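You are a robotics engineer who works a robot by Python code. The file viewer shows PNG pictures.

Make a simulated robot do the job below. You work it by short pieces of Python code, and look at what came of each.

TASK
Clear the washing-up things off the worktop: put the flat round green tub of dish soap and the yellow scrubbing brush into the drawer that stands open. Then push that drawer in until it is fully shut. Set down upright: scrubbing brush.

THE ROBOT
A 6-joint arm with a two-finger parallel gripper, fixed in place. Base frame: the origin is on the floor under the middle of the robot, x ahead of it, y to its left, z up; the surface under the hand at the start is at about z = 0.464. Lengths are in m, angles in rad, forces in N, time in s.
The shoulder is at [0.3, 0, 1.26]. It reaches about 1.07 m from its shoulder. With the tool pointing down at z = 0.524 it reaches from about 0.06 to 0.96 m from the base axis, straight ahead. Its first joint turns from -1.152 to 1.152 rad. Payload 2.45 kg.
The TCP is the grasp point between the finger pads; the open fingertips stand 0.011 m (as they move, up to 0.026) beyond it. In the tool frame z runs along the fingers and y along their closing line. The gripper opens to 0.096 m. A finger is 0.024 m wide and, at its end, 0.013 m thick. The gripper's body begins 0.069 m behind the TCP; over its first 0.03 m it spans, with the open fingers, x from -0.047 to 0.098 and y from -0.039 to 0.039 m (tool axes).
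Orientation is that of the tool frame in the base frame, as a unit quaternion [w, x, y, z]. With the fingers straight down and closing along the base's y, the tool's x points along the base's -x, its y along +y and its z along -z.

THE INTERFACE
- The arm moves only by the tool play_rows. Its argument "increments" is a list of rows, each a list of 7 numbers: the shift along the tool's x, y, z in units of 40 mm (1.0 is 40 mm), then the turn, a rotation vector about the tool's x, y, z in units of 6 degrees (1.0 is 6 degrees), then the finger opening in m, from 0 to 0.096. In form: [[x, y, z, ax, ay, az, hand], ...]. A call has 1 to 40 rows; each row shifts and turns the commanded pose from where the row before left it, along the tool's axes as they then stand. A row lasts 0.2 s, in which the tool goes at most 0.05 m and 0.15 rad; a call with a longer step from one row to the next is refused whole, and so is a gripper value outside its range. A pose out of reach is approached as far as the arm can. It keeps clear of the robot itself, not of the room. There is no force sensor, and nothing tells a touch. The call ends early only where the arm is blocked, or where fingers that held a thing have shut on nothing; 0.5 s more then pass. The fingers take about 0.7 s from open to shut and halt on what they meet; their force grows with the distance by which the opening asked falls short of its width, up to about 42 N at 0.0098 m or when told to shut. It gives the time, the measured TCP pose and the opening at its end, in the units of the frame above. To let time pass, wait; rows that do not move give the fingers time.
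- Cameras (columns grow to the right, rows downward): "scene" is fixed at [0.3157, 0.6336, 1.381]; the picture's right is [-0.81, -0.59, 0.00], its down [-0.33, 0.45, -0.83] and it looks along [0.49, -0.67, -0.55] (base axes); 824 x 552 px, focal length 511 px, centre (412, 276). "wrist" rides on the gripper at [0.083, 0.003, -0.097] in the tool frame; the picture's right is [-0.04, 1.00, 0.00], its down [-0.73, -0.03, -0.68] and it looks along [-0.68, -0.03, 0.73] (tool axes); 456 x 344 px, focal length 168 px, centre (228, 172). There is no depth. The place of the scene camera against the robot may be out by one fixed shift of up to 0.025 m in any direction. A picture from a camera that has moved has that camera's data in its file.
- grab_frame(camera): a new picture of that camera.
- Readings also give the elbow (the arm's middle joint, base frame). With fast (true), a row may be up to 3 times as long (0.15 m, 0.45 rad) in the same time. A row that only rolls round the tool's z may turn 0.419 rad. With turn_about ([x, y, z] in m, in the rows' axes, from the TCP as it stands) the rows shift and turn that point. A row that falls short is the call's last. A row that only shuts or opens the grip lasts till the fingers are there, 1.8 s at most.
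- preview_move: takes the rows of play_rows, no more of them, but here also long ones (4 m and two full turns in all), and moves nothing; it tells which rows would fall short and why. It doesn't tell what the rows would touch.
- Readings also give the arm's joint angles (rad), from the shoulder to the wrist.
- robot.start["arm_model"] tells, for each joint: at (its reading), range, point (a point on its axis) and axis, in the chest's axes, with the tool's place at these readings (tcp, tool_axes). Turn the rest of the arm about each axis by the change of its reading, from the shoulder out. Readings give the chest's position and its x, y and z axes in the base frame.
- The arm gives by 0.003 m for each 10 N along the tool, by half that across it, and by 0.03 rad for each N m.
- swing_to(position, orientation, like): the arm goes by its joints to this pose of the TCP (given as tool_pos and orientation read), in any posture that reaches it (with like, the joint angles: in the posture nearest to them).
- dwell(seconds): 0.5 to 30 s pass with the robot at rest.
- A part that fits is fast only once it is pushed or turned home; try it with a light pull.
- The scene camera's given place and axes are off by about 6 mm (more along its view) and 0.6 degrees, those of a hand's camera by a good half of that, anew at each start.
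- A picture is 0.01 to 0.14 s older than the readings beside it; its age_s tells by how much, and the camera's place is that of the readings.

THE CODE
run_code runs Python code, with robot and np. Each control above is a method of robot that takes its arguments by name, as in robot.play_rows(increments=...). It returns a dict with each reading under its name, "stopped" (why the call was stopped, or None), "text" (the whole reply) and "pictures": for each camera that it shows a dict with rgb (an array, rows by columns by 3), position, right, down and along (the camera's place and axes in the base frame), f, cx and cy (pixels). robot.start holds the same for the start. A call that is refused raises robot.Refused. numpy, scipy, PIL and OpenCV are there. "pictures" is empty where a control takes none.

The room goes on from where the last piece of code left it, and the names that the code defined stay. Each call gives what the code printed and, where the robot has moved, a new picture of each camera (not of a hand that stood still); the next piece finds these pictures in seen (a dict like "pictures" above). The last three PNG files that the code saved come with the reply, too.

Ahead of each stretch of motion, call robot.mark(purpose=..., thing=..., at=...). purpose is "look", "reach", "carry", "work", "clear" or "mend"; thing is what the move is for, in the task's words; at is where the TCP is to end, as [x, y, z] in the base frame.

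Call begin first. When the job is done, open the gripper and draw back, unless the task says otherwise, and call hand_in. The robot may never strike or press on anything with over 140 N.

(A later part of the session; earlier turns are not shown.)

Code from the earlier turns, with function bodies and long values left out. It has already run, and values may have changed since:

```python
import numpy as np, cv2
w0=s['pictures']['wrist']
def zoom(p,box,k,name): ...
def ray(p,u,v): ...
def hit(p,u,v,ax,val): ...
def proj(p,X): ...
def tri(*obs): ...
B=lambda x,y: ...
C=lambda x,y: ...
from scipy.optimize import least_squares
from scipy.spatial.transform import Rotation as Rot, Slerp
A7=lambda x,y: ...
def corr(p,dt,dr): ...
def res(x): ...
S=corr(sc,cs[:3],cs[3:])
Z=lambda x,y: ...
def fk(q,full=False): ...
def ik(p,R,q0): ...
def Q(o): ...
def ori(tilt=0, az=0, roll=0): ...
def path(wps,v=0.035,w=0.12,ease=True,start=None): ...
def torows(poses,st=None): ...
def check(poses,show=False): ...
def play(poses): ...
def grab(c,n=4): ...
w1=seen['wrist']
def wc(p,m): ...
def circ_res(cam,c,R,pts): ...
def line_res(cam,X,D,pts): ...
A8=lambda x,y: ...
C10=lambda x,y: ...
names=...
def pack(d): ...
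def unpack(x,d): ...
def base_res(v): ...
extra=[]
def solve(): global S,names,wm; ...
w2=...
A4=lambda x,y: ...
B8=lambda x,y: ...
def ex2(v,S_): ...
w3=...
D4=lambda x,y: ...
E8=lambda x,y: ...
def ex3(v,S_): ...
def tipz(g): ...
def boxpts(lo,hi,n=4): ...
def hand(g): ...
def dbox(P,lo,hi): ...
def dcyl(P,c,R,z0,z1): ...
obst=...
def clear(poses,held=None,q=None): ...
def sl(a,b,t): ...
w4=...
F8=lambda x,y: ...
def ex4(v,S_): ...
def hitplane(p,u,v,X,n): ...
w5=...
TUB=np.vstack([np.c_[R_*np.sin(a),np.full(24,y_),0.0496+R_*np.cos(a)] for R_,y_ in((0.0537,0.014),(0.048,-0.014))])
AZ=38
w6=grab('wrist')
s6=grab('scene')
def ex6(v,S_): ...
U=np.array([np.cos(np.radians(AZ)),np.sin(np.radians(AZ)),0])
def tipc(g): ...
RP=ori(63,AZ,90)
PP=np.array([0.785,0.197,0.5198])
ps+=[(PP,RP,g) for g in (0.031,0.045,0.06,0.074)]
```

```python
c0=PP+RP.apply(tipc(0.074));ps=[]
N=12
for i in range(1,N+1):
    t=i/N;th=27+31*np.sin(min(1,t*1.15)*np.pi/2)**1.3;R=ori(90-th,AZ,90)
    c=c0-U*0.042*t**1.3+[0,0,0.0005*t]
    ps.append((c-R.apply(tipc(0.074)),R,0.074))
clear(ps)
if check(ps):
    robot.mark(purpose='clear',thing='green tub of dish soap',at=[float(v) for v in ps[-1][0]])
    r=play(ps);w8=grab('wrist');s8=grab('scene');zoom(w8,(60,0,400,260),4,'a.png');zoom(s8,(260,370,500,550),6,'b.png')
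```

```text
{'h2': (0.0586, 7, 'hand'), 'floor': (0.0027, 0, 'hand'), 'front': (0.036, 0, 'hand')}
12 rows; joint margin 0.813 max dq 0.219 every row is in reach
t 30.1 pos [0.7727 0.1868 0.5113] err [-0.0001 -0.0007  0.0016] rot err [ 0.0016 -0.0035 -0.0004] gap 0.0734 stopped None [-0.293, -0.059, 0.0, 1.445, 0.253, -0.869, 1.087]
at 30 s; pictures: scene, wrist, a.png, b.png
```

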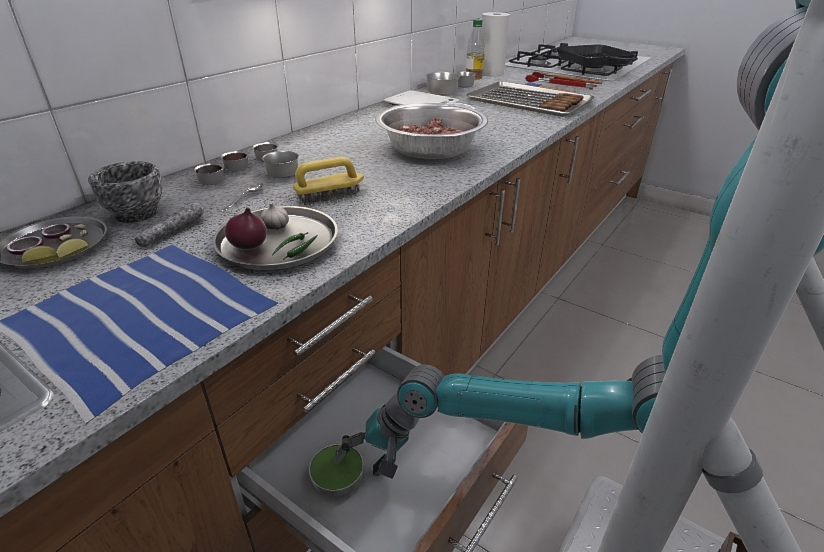

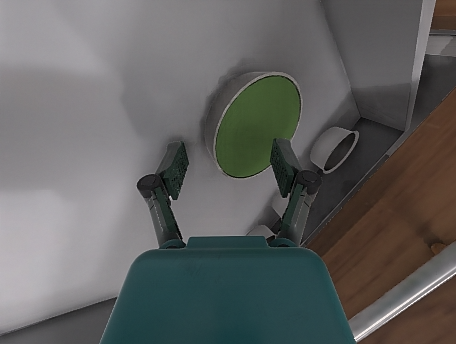

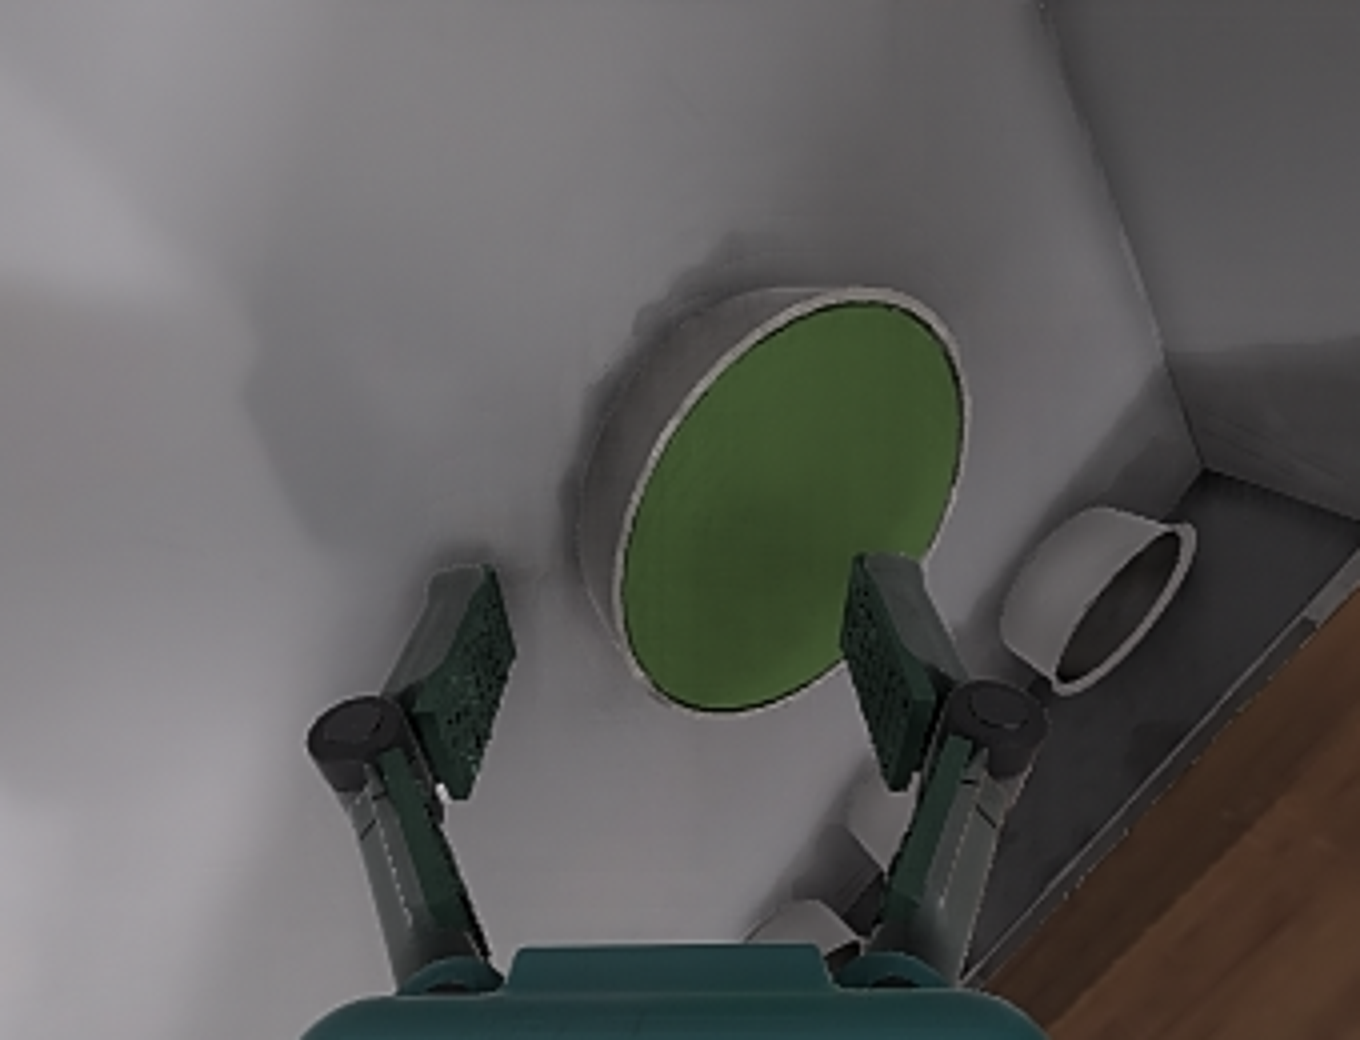

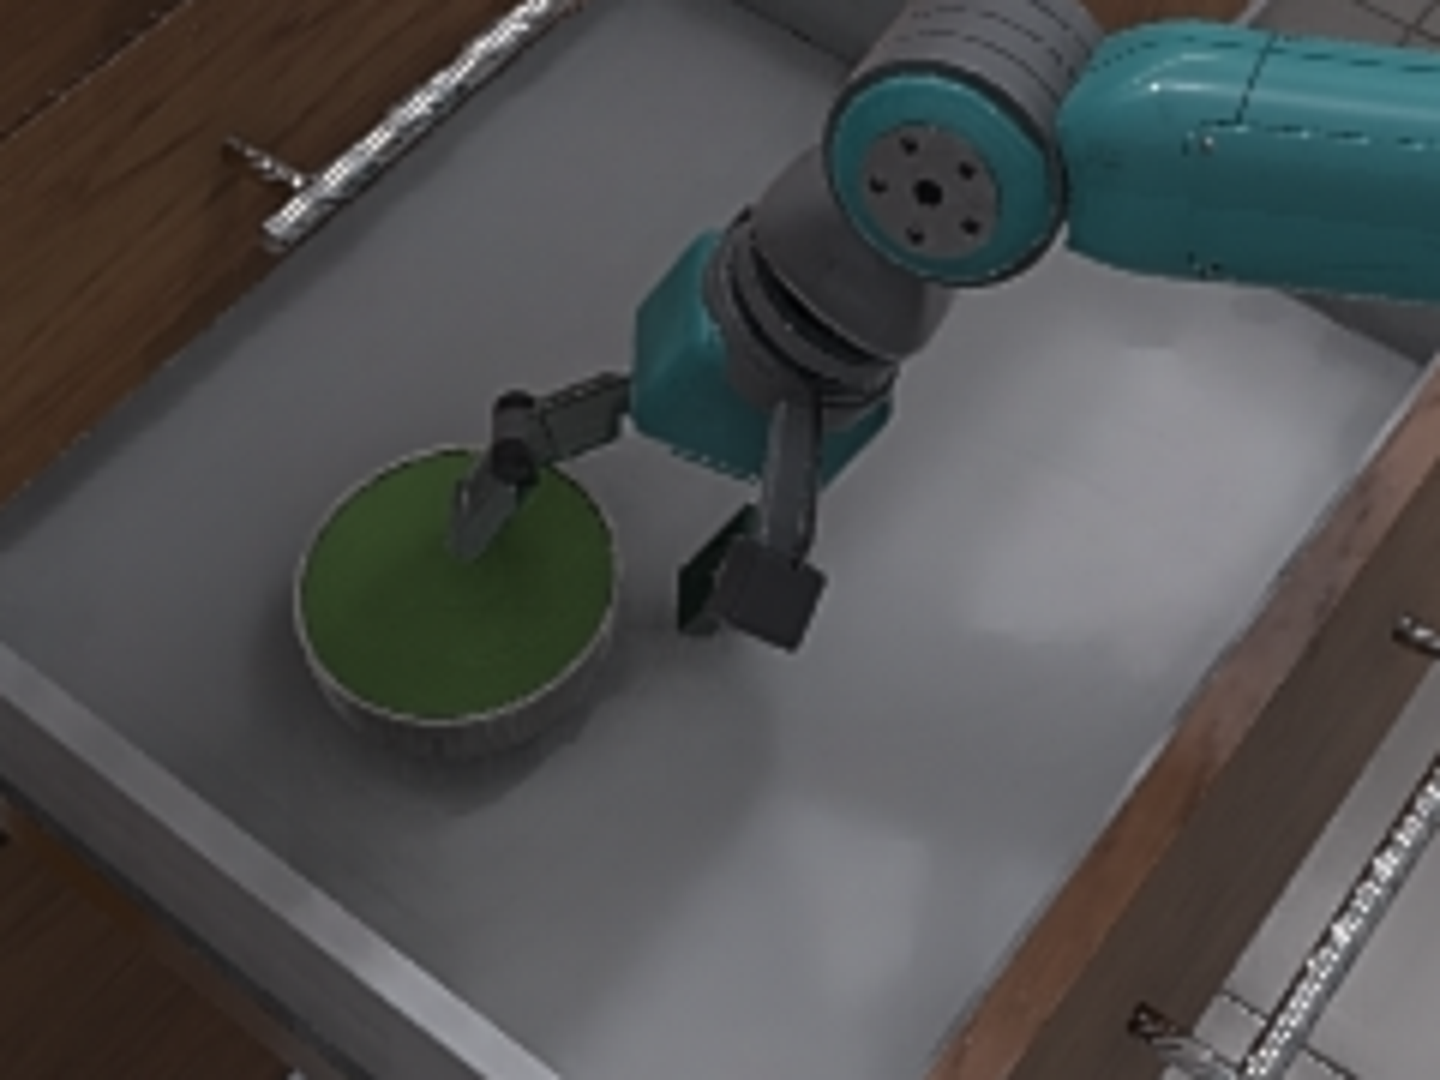

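```python
W8=wc(w8,wm);pts=[D4(*q) for q in [(865,285),(972,410),(720,718),(611,590),(700,375),(640,465),(945,325),(955,505),(800,697),(640,680)]]
g=least_squares(lambda x:circ_res(W8,x,0.0536,pts),[0.82,0.22,0.492],x_scale=0.01);print('tub',g.x,g.fun)
tubD=g.x
W1=wc(w1,wm);W2=wc(w2,wm);W3=wc(w3,wm);W4=wc(w4,wm);W5=wc(w5,wm)
p1=tri((S,*B8(580,608)),(W1,*A8(692,700)),(W2,*A4(630,655)),(W3,*D4(772,876)),(W5,*D4(673,243)));p2=tri((S,*B8(183,686)),(W2,*A4(903,733)),(W3,*D4(1006,905)))
print(p1,p2);d=p2[0]-p1[0];BR=90+np.degrees(np.arctan2(d[0],d[1]));BC=(p1[0]+p2[0])/2;print(BR,BC)
obst['tubD']=lambda P:dcyl(P,tubD,0.054,0.464,0.492)
Rb=Rot.from_euler('z',-(BR-90),degrees=True)
obst['brush']=lambda P:np.minimum(dbox(Rb.inv().apply(P-[BC[0],BC[1],0]),(-0.009,-0.07,0.88),(0.009,0.07,0.965)),dbox(Rb.inv().apply(P-[BC[0],BC[1],0]),(-0.03,-0.087,0.88),(0.03,0.08,0.917)))
ps=path([((0.762,0.16,0.60),ori(30,30,92),0.07),((0.76,0.06,0.79),ori(30,12,100),0.065),((0.79,-0.04,0.945),ori(36,-4,106),0.06),((0.89,-0.095,1.015),ori(35,-8,110),0.06),((1.03,-0.107,1.025),ori(17,-8,BR-8),0.06),((BC[0]+0.002,BC[1],1.003),ori(0,0,BR),0.06)],v=0.04)
check(ps,True);clear(ps)
```

```text
tub [0.8111 0.2191 0.4923] [-0.3009  0.3725 -0.2404  0.1713  0.2031  0.5356 -0.3712  0.4059  0.4588
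 -0.6055]
(array([ 1.0713, -0.1598,  0.9157]), [array([-0.0004, -0.0002, -0.0003]), array([ 0.0002, -0.0003,  0.0005]), array([ 0.0006, -0.0008,  0.0007]), array([-0.0003,  0.0016, -0.0005]), array([-0.    , -0.0003, -0.0004])]) (array([ 1.1258, -0.0562,  0.9154]), [array([ 0.0003, -0.0003,  0.001 ]), array([-0.0001,  0.0003,  0.0001]), array([-0.0002, -0.    , -0.0011])])
117.77376935785395 [ 1.0985 -0.108   0.9155]
[0.7709 0.1843 0.5225] [-0.2954 -0.0666  0.      1.4811  0.2301 -0.9027  1.1309] 0.0 0.822 0.073
[0.767  0.1773 0.5479] [-0.2942 -0.0917  0.      1.5758  0.1908 -0.974   1.2066] 0.0 0.823 0.072
[0.7627 0.1653 0.5853] [-0.2859 -0.1195  0.      1.7023  0.1471 -1.0755  1.3015] 0.0 0.831 0.071
[0.7616 0.1513 0.6217] [-0.2672 -0.1353  0.      1.8108  0.1205 -1.1678  1.3774] 0.0 0.755 0.069
[0.761  0.1347 0.6575] [-0.2414 -0.1438  0.      1.9099  0.1    -1.2576  1.4464] 0.0 0.656 0.069
[0.7605 0.1163 0.6927] [-0.2103 -0.145   0.      2.0012  0.0836 -1.3464  1.5096] 0.0 0.564 0.068
[0.7602 0.0967 0.7275] [-0.1752 -0.1385  0.      2.0848  0.0702 -1.4342  1.5672] 0.0 0.481 0.067
[0.76   0.0766 0.7618] [-0.1377 -0.1237  0.      2.161   0.0593 -1.5211  1.6187] 0.0 0.405 0.066
[0.7601 0.0566 0.7958] [-0.0994 -0.1005  0.      2.23    0.0501 -1.6065  1.6643] 0.0 0.336 0.065
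[0.7622 0.0355 0.8308] [-0.0594 -0.0688  0.      2.2923  0.0385 -1.6804  1.7096] 0.0 0.273 0.064
[0.7673 0.0134 0.8661] [-0.018  -0.026   0.      2.3437  0.0248 -1.7439  1.7546] 0.0 0.222 0.063
[ 0.7748 -0.0087  0.8998] [ 0.0231  0.029   0.      2.3791  0.0128 -1.8038  1.7952] 0.0 0.187 0.062
[ 0.7842 -0.0295  0.9302] [ 0.0631  0.0951  0.      2.395   0.0073 -1.8652  1.8278] 0.0 0.142 0.061
[ 0.7967 -0.0485  0.9565] [ 0.1016  0.1729  0.      2.3861  0.0123 -1.9308  1.8507] 0.0 0.076 0.06
[ 0.8224 -0.0682  0.9825] [ 0.136   0.2754  0.      2.3329  0.0178 -1.982   1.8729] 0.0 0.025 0.06
[ 0.8567 -0.0853  1.0041] [ 0.158   0.3787  0.      2.2445  0.0186 -2.0024  1.8935] 0.0 0.005 0.06
[ 0.8921 -0.0953  1.0153] [ 0.1641  0.4596  0.      2.142   0.0152 -1.9917  1.9066] 0.0 0.015 0.06
[ 0.9303 -0.1003  1.0197] [ 0.1607  0.5488  0.      2.0049  0.0108 -1.9947  1.9106] 0.0 0.012 0.06
[ 0.9724 -0.1041  1.023 ] [ 0.1551  0.6634  0.      1.8176  0.0069 -2.0181  1.9103] 0.0 -0.011 0.06
[ 1.0125 -0.1064  1.0248] [ 0.1487  0.7838  0.      1.6017  0.0035 -2.0353  1.9099] 0.0 -0.028 0.06
[ 1.0459 -0.1073  1.0238] [ 0.1426  0.8945  0.      1.3835  0.0007 -2.0339  1.9133] 0.0 -0.027 0.06
[ 1.075  -0.1078  1.0156] [ 0.1376  1.01    0.      1.1273 -0.0004 -2.0097  1.9176] 0.0 -0.003 0.06
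[ 1.0925 -0.108   1.0075] [ 0.1348  1.1028  0.      0.913  -0.0003 -1.9722  1.9205] 0.0 0.035 0.06
[ 1.1005 -0.108   1.003 ] [ 0.1336  1.1603  0.      0.7804  0.     -1.9407  1.922 ] 0.0 0.066 0.06
24 rows; joint margin -0.028 max dq 0.256 would fall short: row 19, 20, 21, 22, 23 (row 19: joint 5 at its end (1 is at the shoulder); short by 0.01 m and 0.035 rad; another posture of the arm reaches the last pose)
{'top': (0.0437, 10, 'hand'), 'h1': (0.0439, 7, 'hand'), 'h2': (0.0419, 3, 'hand'), 'floor': (0.0161, 0, 'hand'), 'tubD': (0.0203, 0, 'hand'), 'brush': (0.025, 23, 'hand')}
at 30 s; pictures: scene, wrist
```

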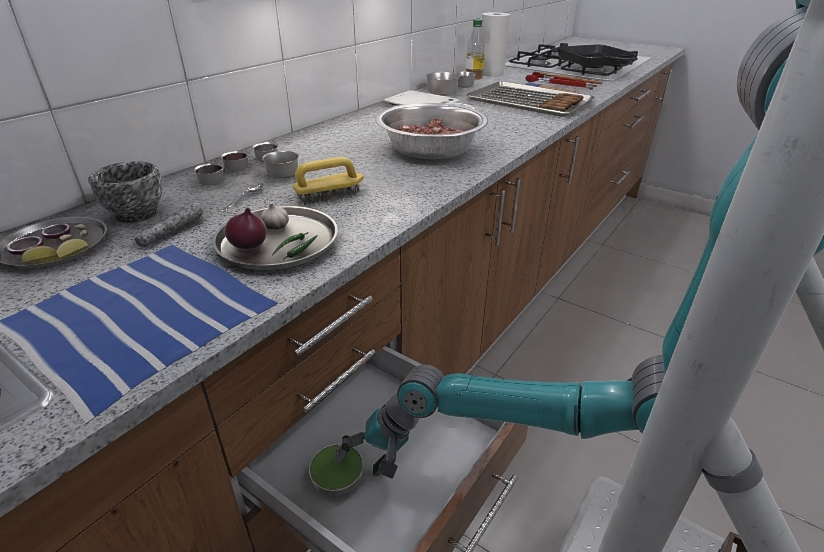

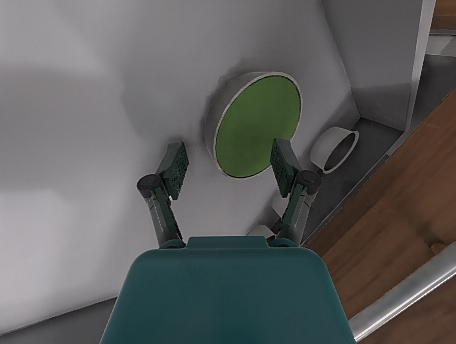

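```python
BAZ=-(BR-90);RG=ori(18,BAZ,90);HC=np.array([BC[0],BC[1],0.956]);zg=RG.apply([0,0,1])
PG=HC-0.003*zg+[0.002,0,-0.0015]
ps=path([((0.762,0.16,0.60),ori(30,30,90),0.07),((0.76,0.06,0.79),ori(31,8,90),0.062),((0.79,-0.035,0.945),ori(38,-12,90),0.055),((0.89,-0.075,1.015),ori(38,-22,90),0.05),((1.02,-0.093,1.025),ori(26,BAZ,90),0.05),(PG-0.05*zg,RG,0.05)],v=0.04)
clear(ps)
if check(ps):
    robot.mark(purpose='reach',thing='yellow scrubbing brush',at=[float(v) for v in PG])
    r=play(ps);w9=grab('wrist');s9=grab('scene');zoom(w9,(60,0,400,260),4,'a.png');zoom(s9,(260,100,420,220),8,'b.png')
    W9=wc(w9,wm);hd=Rb.apply([0,1,0]);print((proj(W9,np.array([HC+hd*k for k in(-0.04,0,0.04)]))-[60,0])*4)
```

```text
{'top': (0.0455, 11, 'hand'), 'h1': (0.0447, 7, 'hand'), 'h2': (0.0425, 3, 'hand'), 'floor': (0.016, 0, 'hand'), 'tubD': (0.0202, 0, 'hand'), 'brush': (0.0239, 22, 'hand')}
23 rows; joint margin 0.043 max dq 0.194 every row is in reach
t 35.2 pos [ 1.0856 -0.1015  1.0069] err [-0.0005 -0.0011  0.002 ] rot err [-0.0053 -0.0033  0.0012] gap 0.0516 stopped None [0.094, 0.922, 0.0, 1.269, -0.129, -1.894, 1.902]
[[681.7535 647.9011]
 [676.9959 525.6458]
 [670.4483 357.393 ]]
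at 35 s; pictures: scene, wrist, a.png, b.png
```

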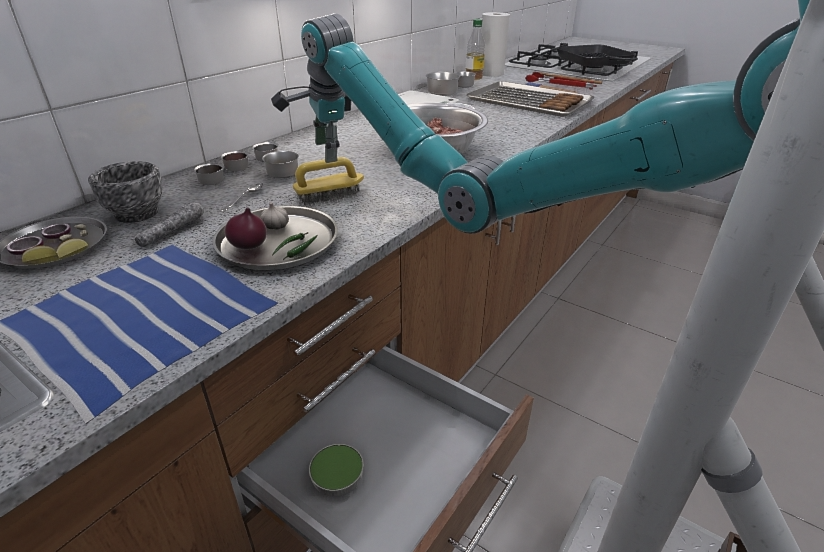

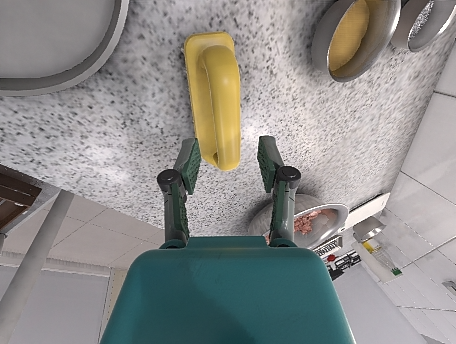

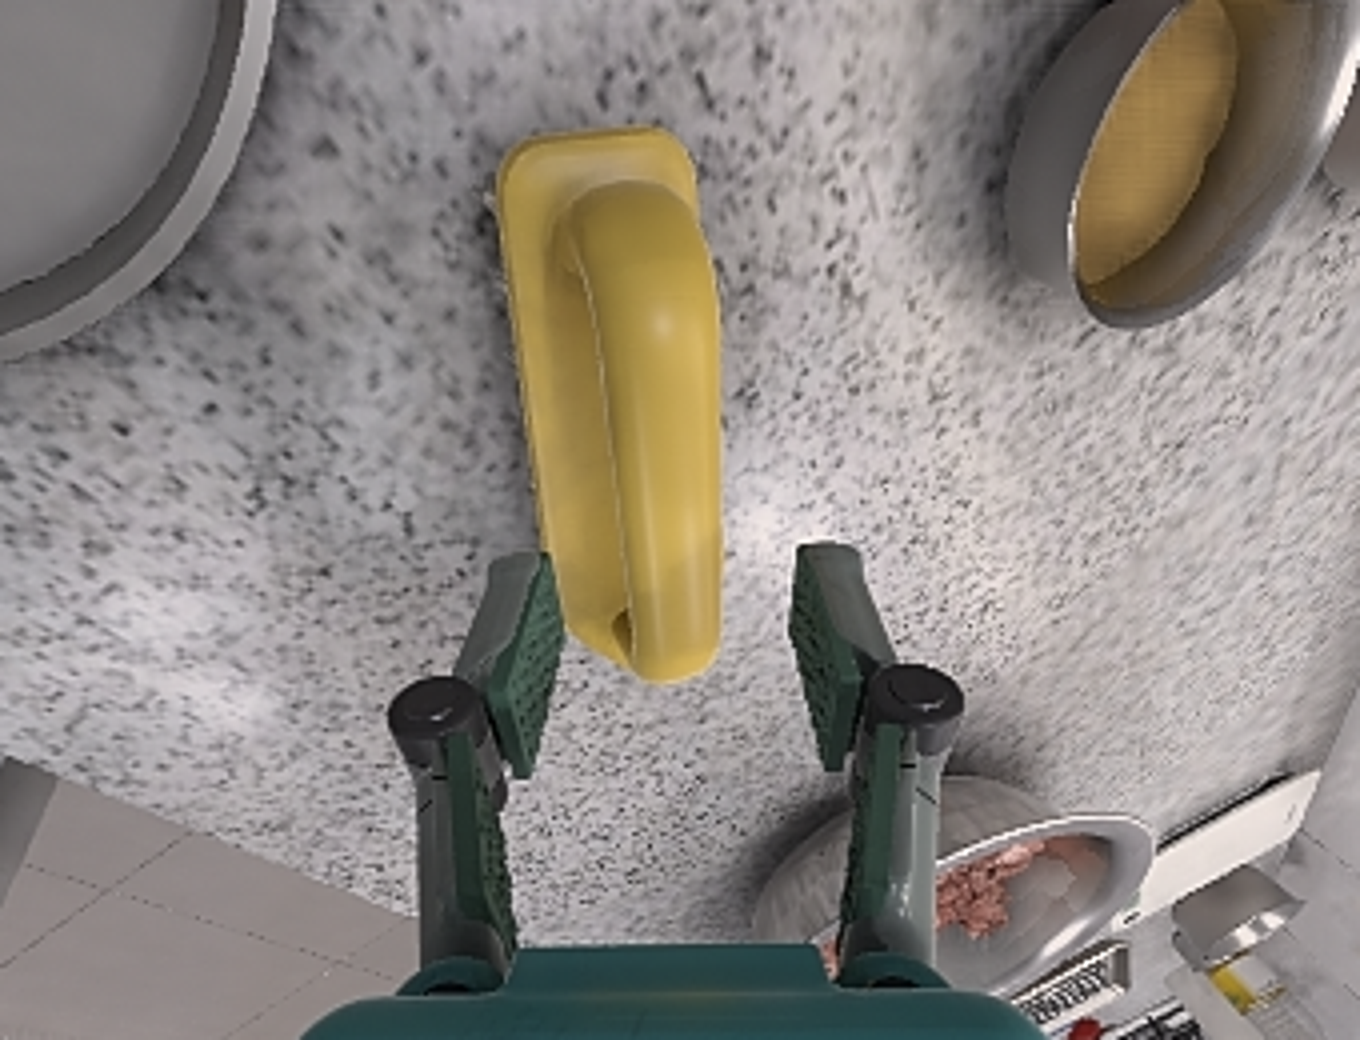

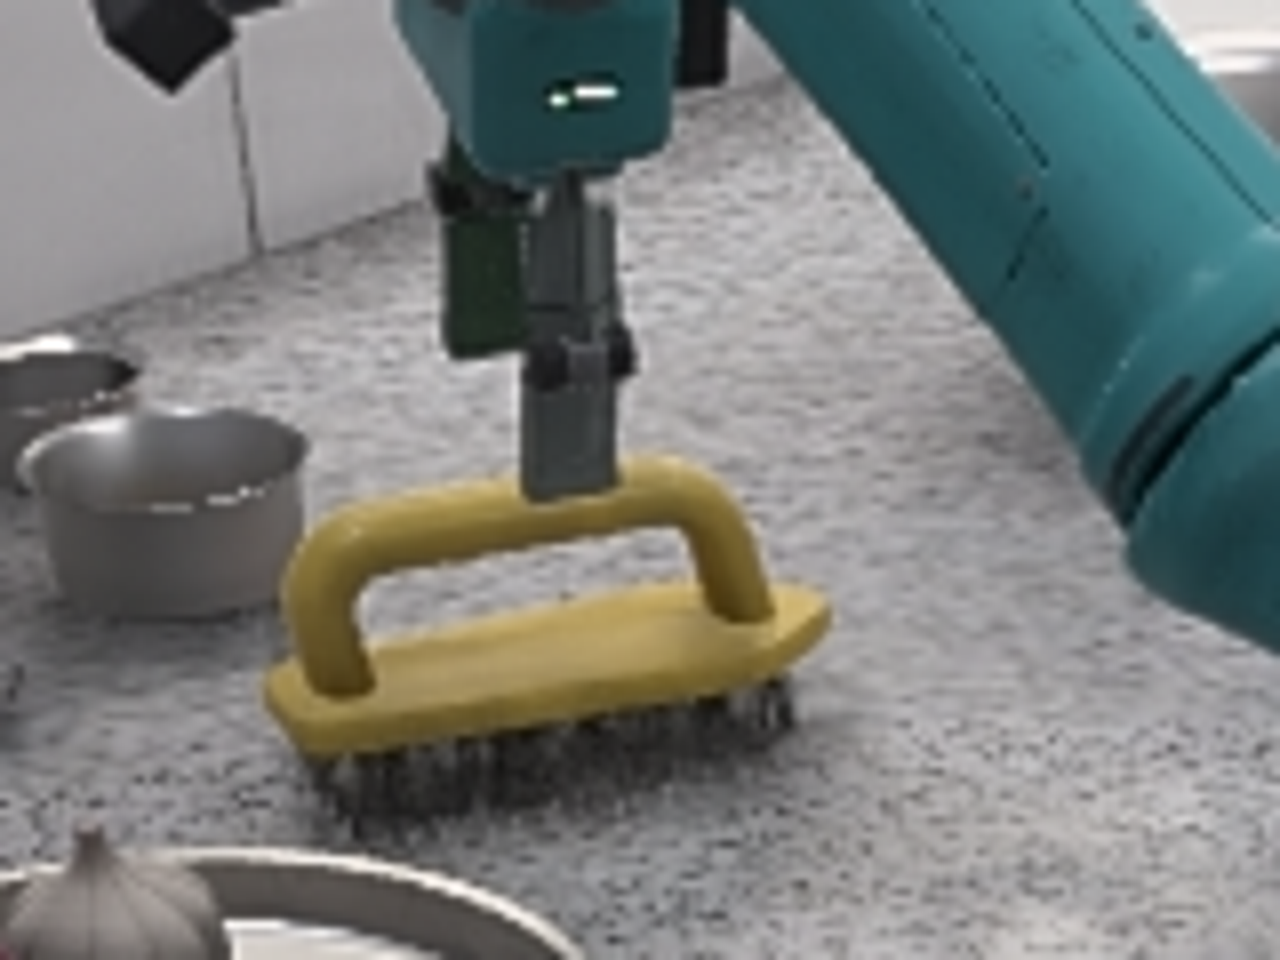

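```python
PG2=PG+RG.apply([0,-0.0026,0])
ps=path([(PG2,RG,0.042)],v=0.018);ps.append((PG2,RG,0.0))
if check(ps):
    r=play(ps);TG=(np.array(r['tool_pos']),Q(r['orientation']));wg=grab('wrist',1)
    if not r['stopped'] and r['finger_gap']>0.01:
        robot.mark(purpose='carry',thing='yellow scrubbing brush',at=[0.72,0.07,0.543])
        r=play(path([(PG2+[-0.006,0.002,0.035],RG,0.0)],v=0.015))
    w10=grab('wrist');s10=grab('scene');zoom(w10,(60,0,400,260),4,'a.png');zoom(s10,(260,100,420,220),8,'b.png');zoom(wg,(60,0,400,260),2,'c.png')
```

```text
6 rows; joint margin 0.137 max dq 0.036 every row is in reach
t 37.5 pos [ 1.0974 -0.1071  0.9588] err [-0.0001 -0.0007  0.0023] rot err [-0.0015 -0.0014 -0.0011] gap 0.0258 stopped None [0.103, 0.895, 0.0, 1.189, -0.117, -1.785, 1.913]
t 38.8 pos [ 1.0905 -0.1044  0.9937] err [-0.001   0.      0.0022] rot err [ 0.0019  0.0006 -0.0008] gap 0.0258 stopped None [0.101, 0.922, 0.0, 1.232, -0.119, -1.859, 1.906]
at 39 s; pictures: scene, wrist, a.png, b.png, c.png
```

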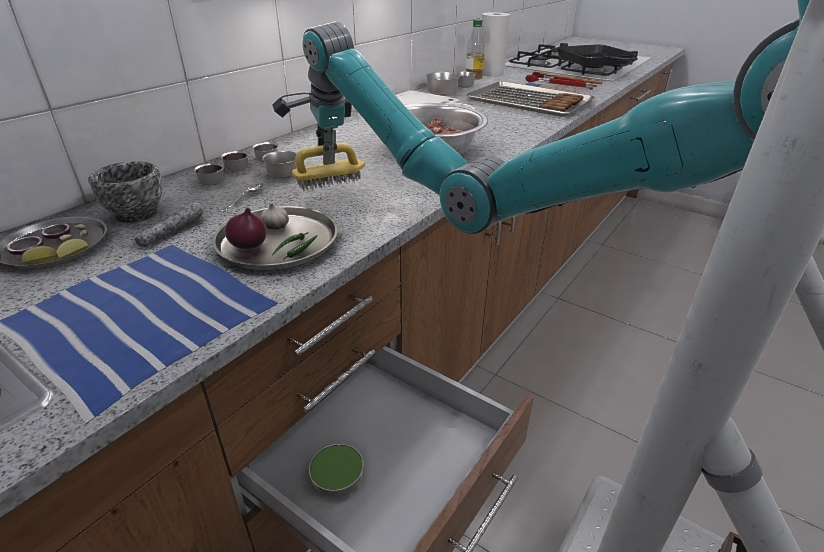

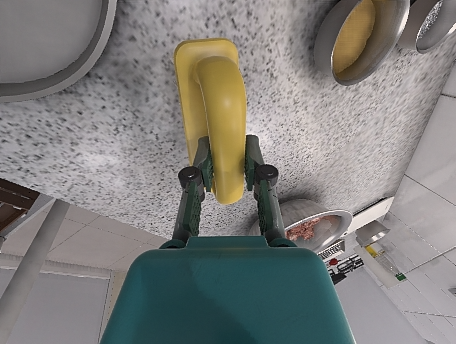

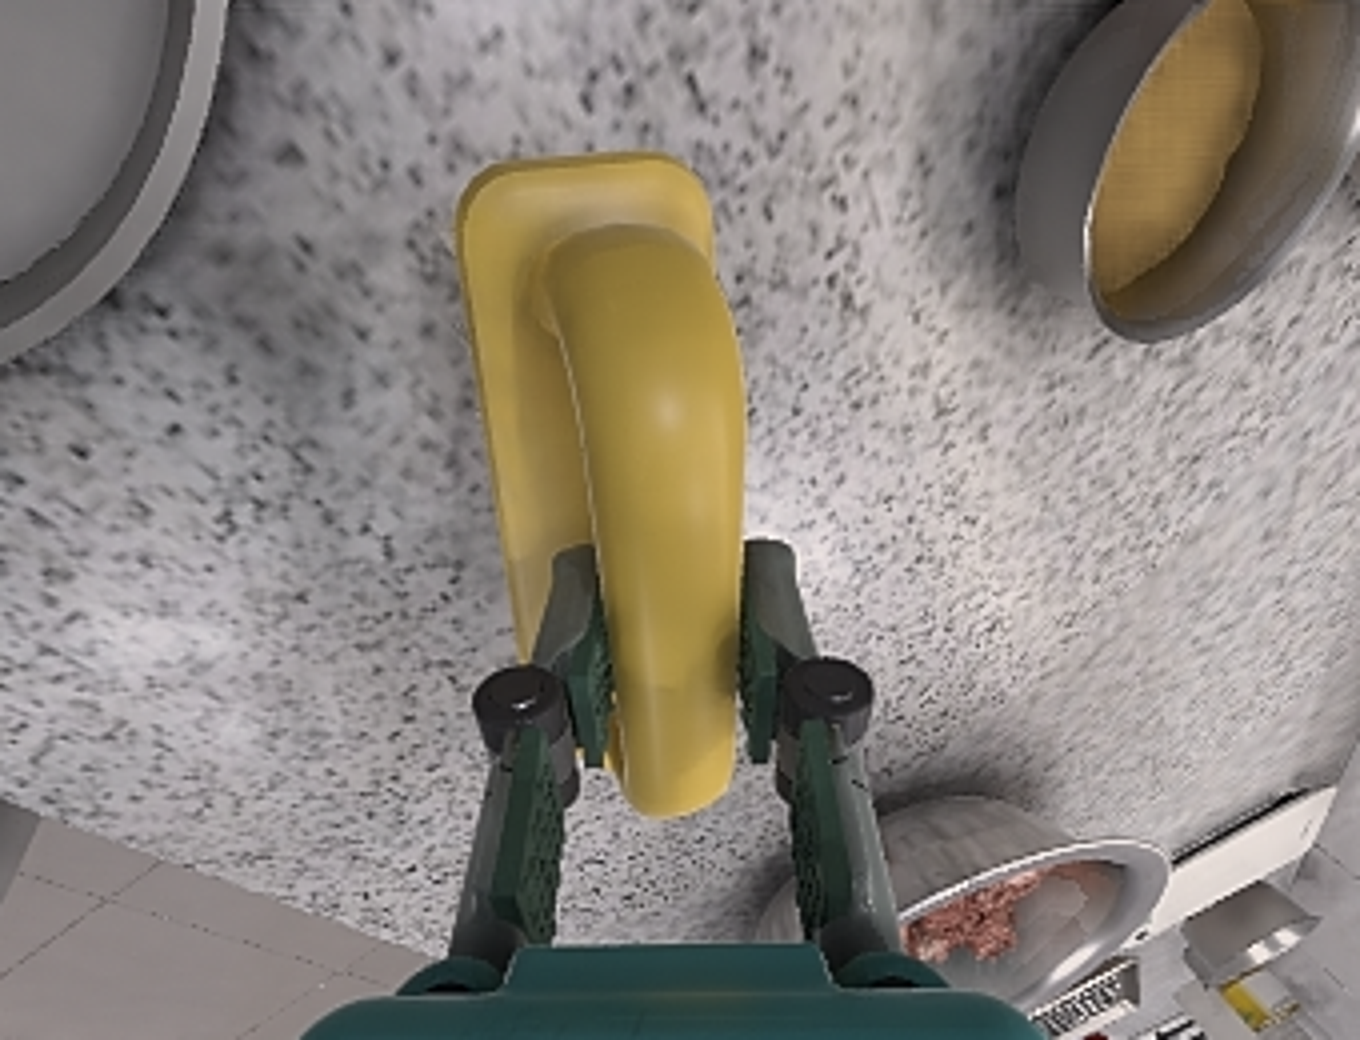

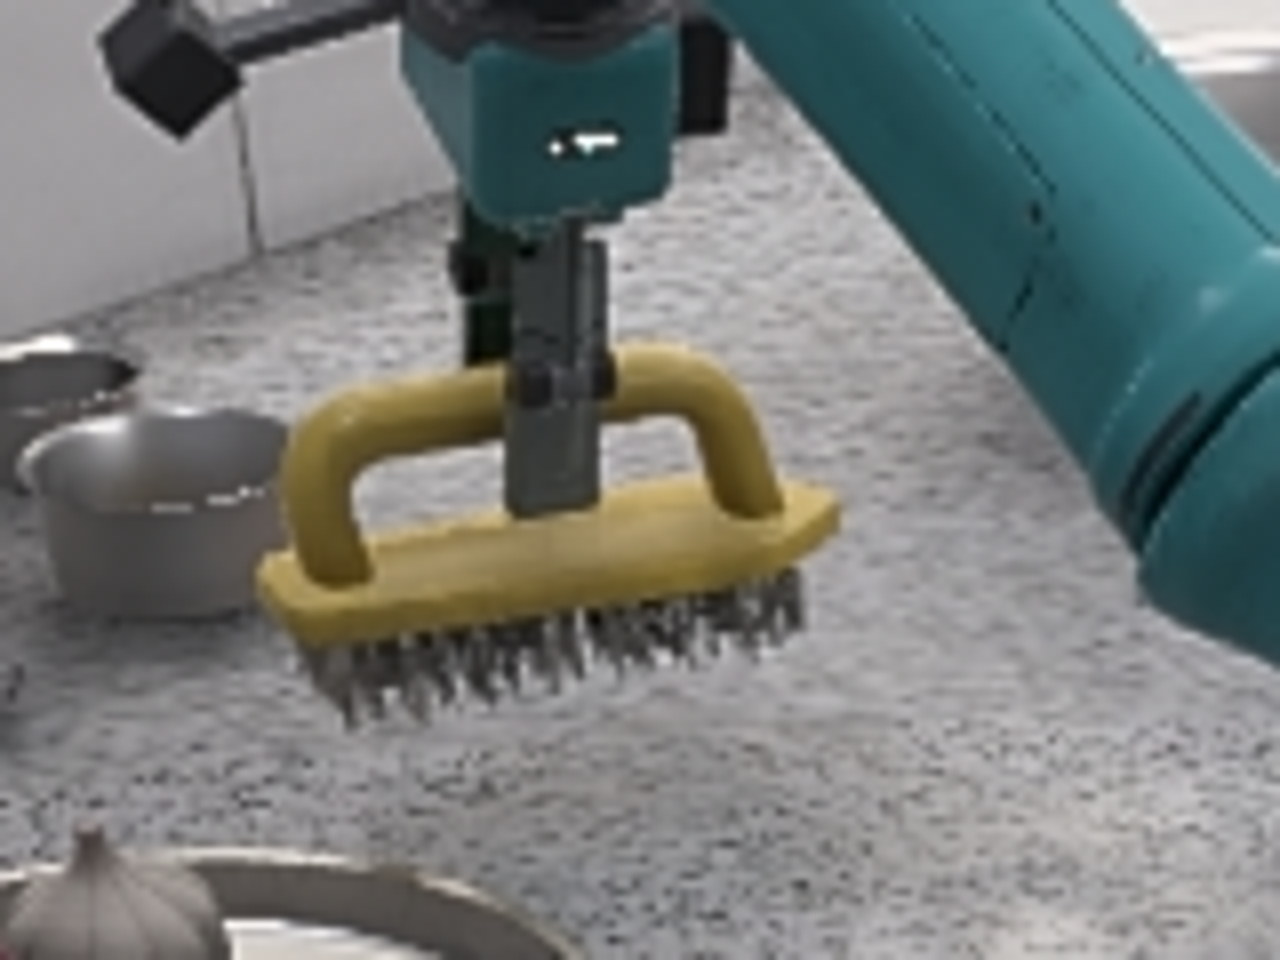

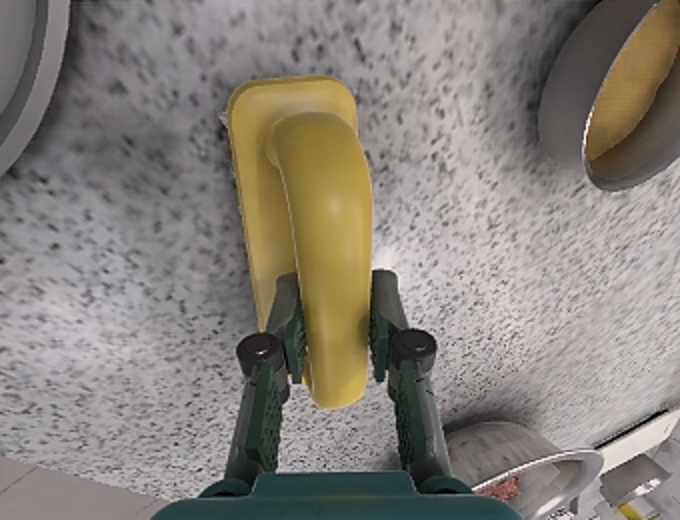

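```python
obst.pop('brush',None)
BW=np.vstack([boxpts((-0.03,-0.087,0.88),(0.03,0.08,0.917),5),boxpts((-0.013,-0.07,0.917),(0.013,0.07,0.965),3)])
BRUSH=TG[1].inv().apply(Rb.apply(BW)+[BC[0],BC[1],0]-TG[0])
RD=ori(18,0,90);PD=np.array([0.70,0.075,0.5415])
ps=path([((1.02,-0.09,1.012),ori(27,BAZ,90),0),((0.88,-0.065,1.018),ori(39,-21,90),0),((0.765,-0.028,0.965),ori(38,-12,90),0),((0.722,0.025,0.80),ori(26,-4,90),0),((0.702,0.07,0.63),RD,0),(PD+[0,0,0.02],RD,0,0.025)],v=0.035)
clear(ps,BRUSH)
if check(ps):
    robot.mark(purpose='carry',thing='yellow scrubbing brush',at=[float(v) for v in PD])
    r=play(ps);w11=grab('wrist');s11=grab('scene');zoom(w11,(60,0,400,260),4,'a.png');zoom(s11,(300,330,540,510),6,'b.png')
```

```text
{'top': (0.0326, 10, 'held'), 'plate': (0.0124, 0, 'held'), 'onion': (0.0304, 2, 'held'), 'floor': (0.0186, 24, 'held'), 'sideR': (0.0508, 21, 'held'), 'tubD': (0.0485, 24, 'held')}
25 rows; joint margin 0.023 max dq 0.18 every row is in reach
t 44.2 pos [0.6992 0.0748 0.5634] err [-0.0008 -0.0002  0.0019] rot err [-0.0024 -0.004  -0.0032] gap 0.0258 stopped None [-0.225, -0.22, 0.0, 1.792, -0.077, -1.262, 1.81]
at 44 s; pictures: scene, wrist, a.png, b.png
```

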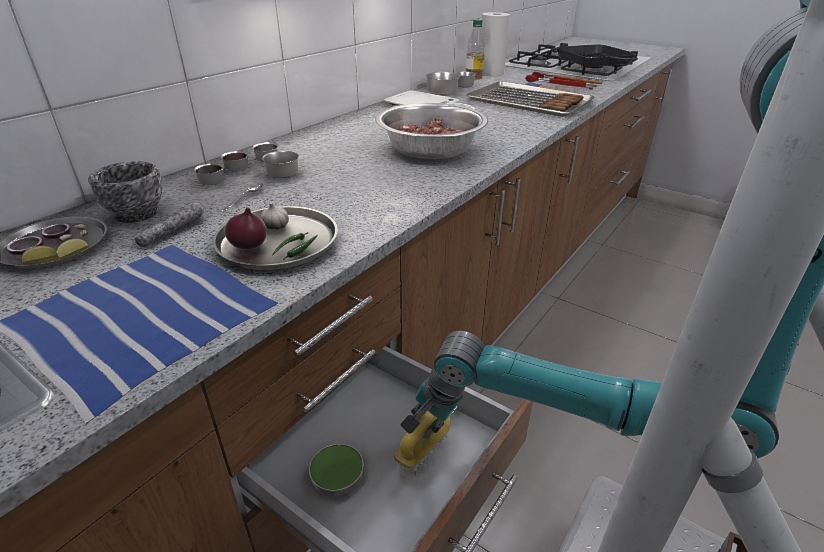

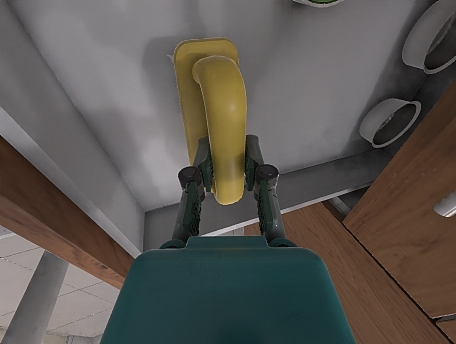

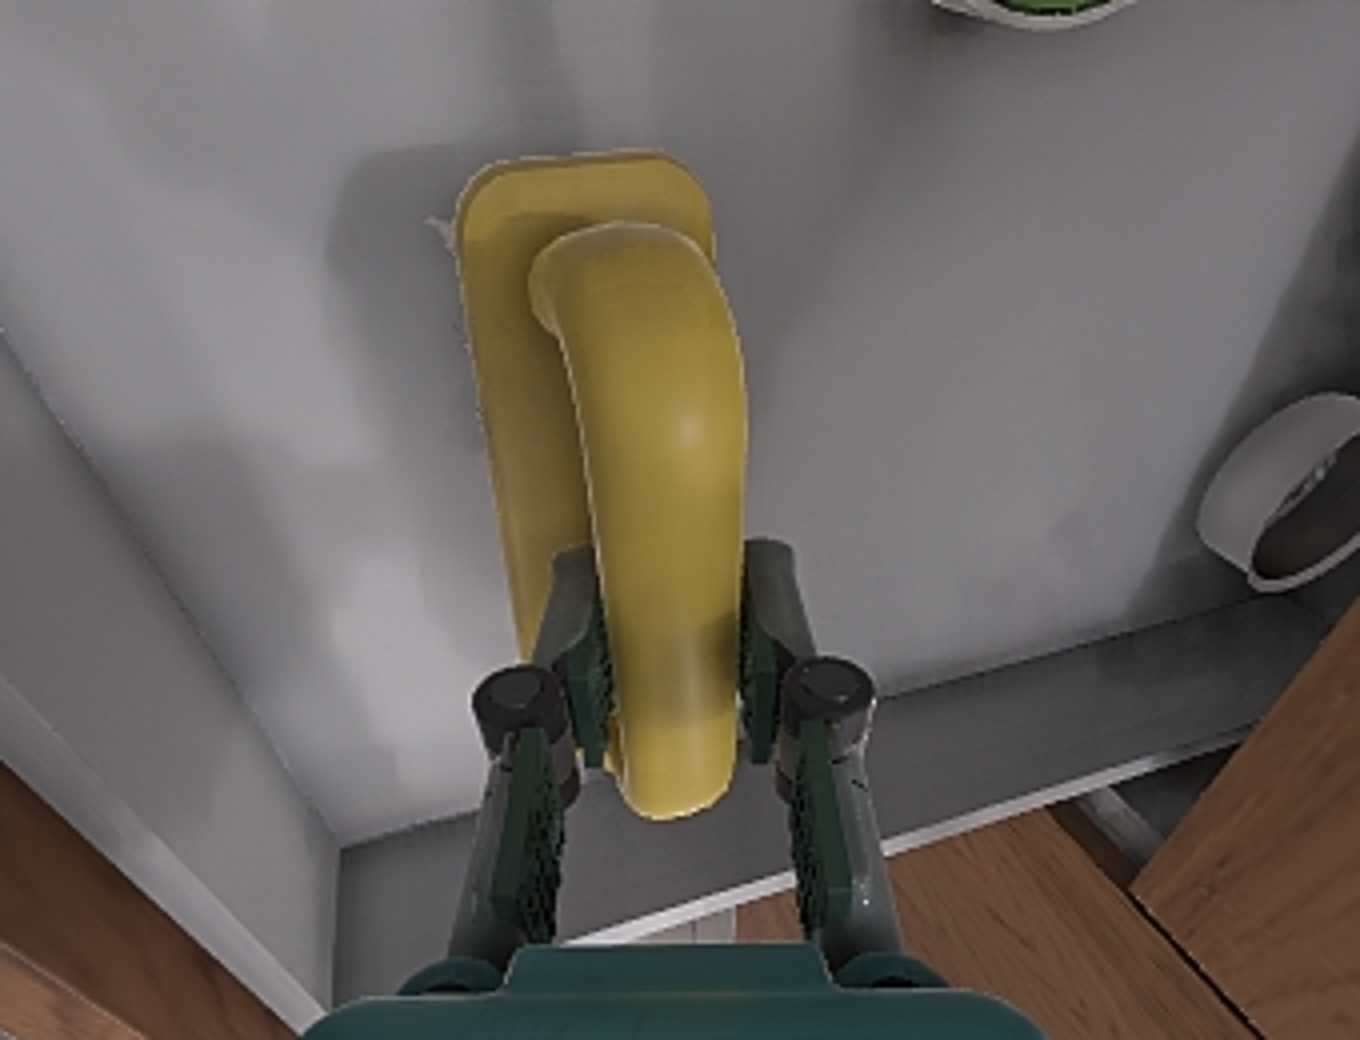

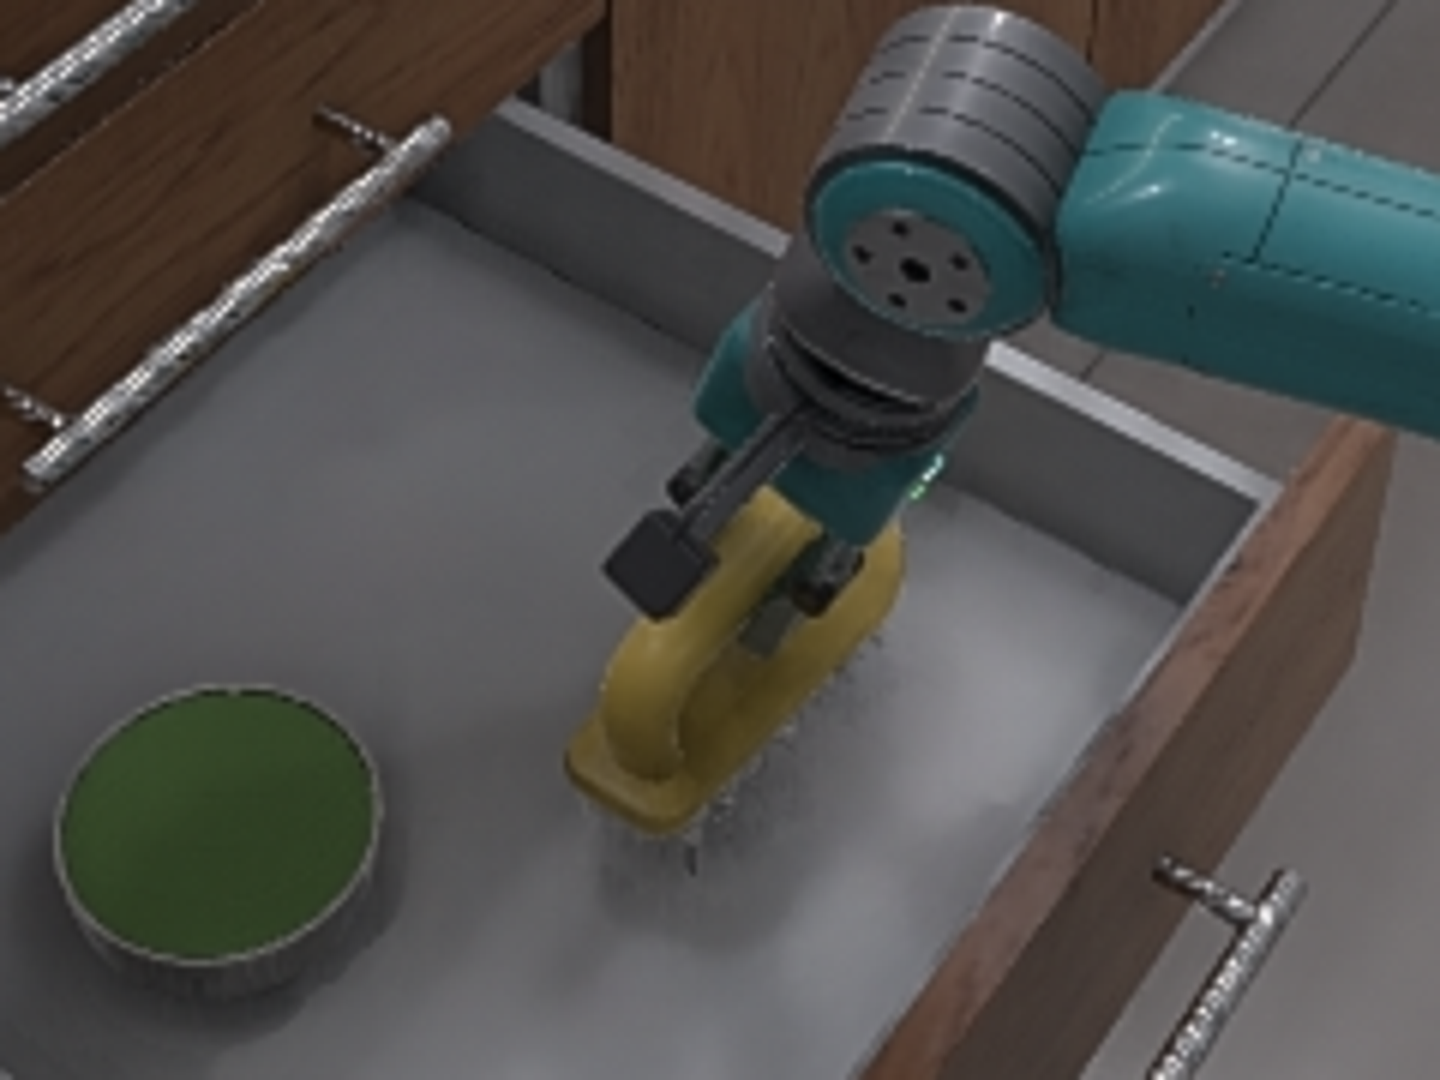

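```python
PS=PD+[0,0,-0.001]
ps=path([(PS,RD,0)],v=0.008)
r=play(ps);wa=grab('wrist',1)
zd=RD.apply([0,0,1])
LEAD=np.array([0,0.013,0.0255]);YP=0.085;ZP=0.537
def pushpose(x,tilt):
    R=ori(tilt,0,90);return np.array([x,YP,ZP])-R.apply(LEAD),R
obst['brushD']=lambda P:np.minimum(dbox(P,(0.687,0.005,0.464),(0.714,0.145,0.55)),dbox(P,(0.67,-0.012,0.464),(0.73,0.155,0.501)))
obst['h3']=lambda P:np.minimum(dbox(P,(0.5,0.035,0.486),(0.514,0.24,0.501)),dbox(P,(0.5,0.05,0.488),(0.55,0.062,0.499)))
robot.mark(purpose='clear',thing='yellow scrubbing brush',at=[float(v) for v in PS-0.055*zd])
r=play([(PS,RD,0.048)]+path([(PS-0.055*zd,RD,0.048)],v=0.025,start=dict(p=PS,R=RD,g=0.048)))
w12=grab('wrist');s12=grab('scene');zoom(w12,(0,0,456,344),3,'a.png');zoom(s12,(300,330,540,550),5,'b.png')
```

```text
t 45.5 pos [0.6999 0.0749 0.5424] err [-0.0001 -0.0001  0.0019] rot err [ 0.0004 -0.004  -0.0028] gap 0.0258 stopped None [-0.222, -0.215, 0.0, 1.735, -0.073, -1.21, 1.81]
t 48.0 pos [0.6839 0.0734 0.5952] err [ 0.0009 -0.0016  0.0024] rot err [ 0.0002 -0.001  -0.0014] gap 0.0475 stopped None [-0.23, -0.26, 0.0, 1.904, -0.072, -1.333, 1.808]
at 48 s; pictures: scene, wrist, a.png, b.png
```

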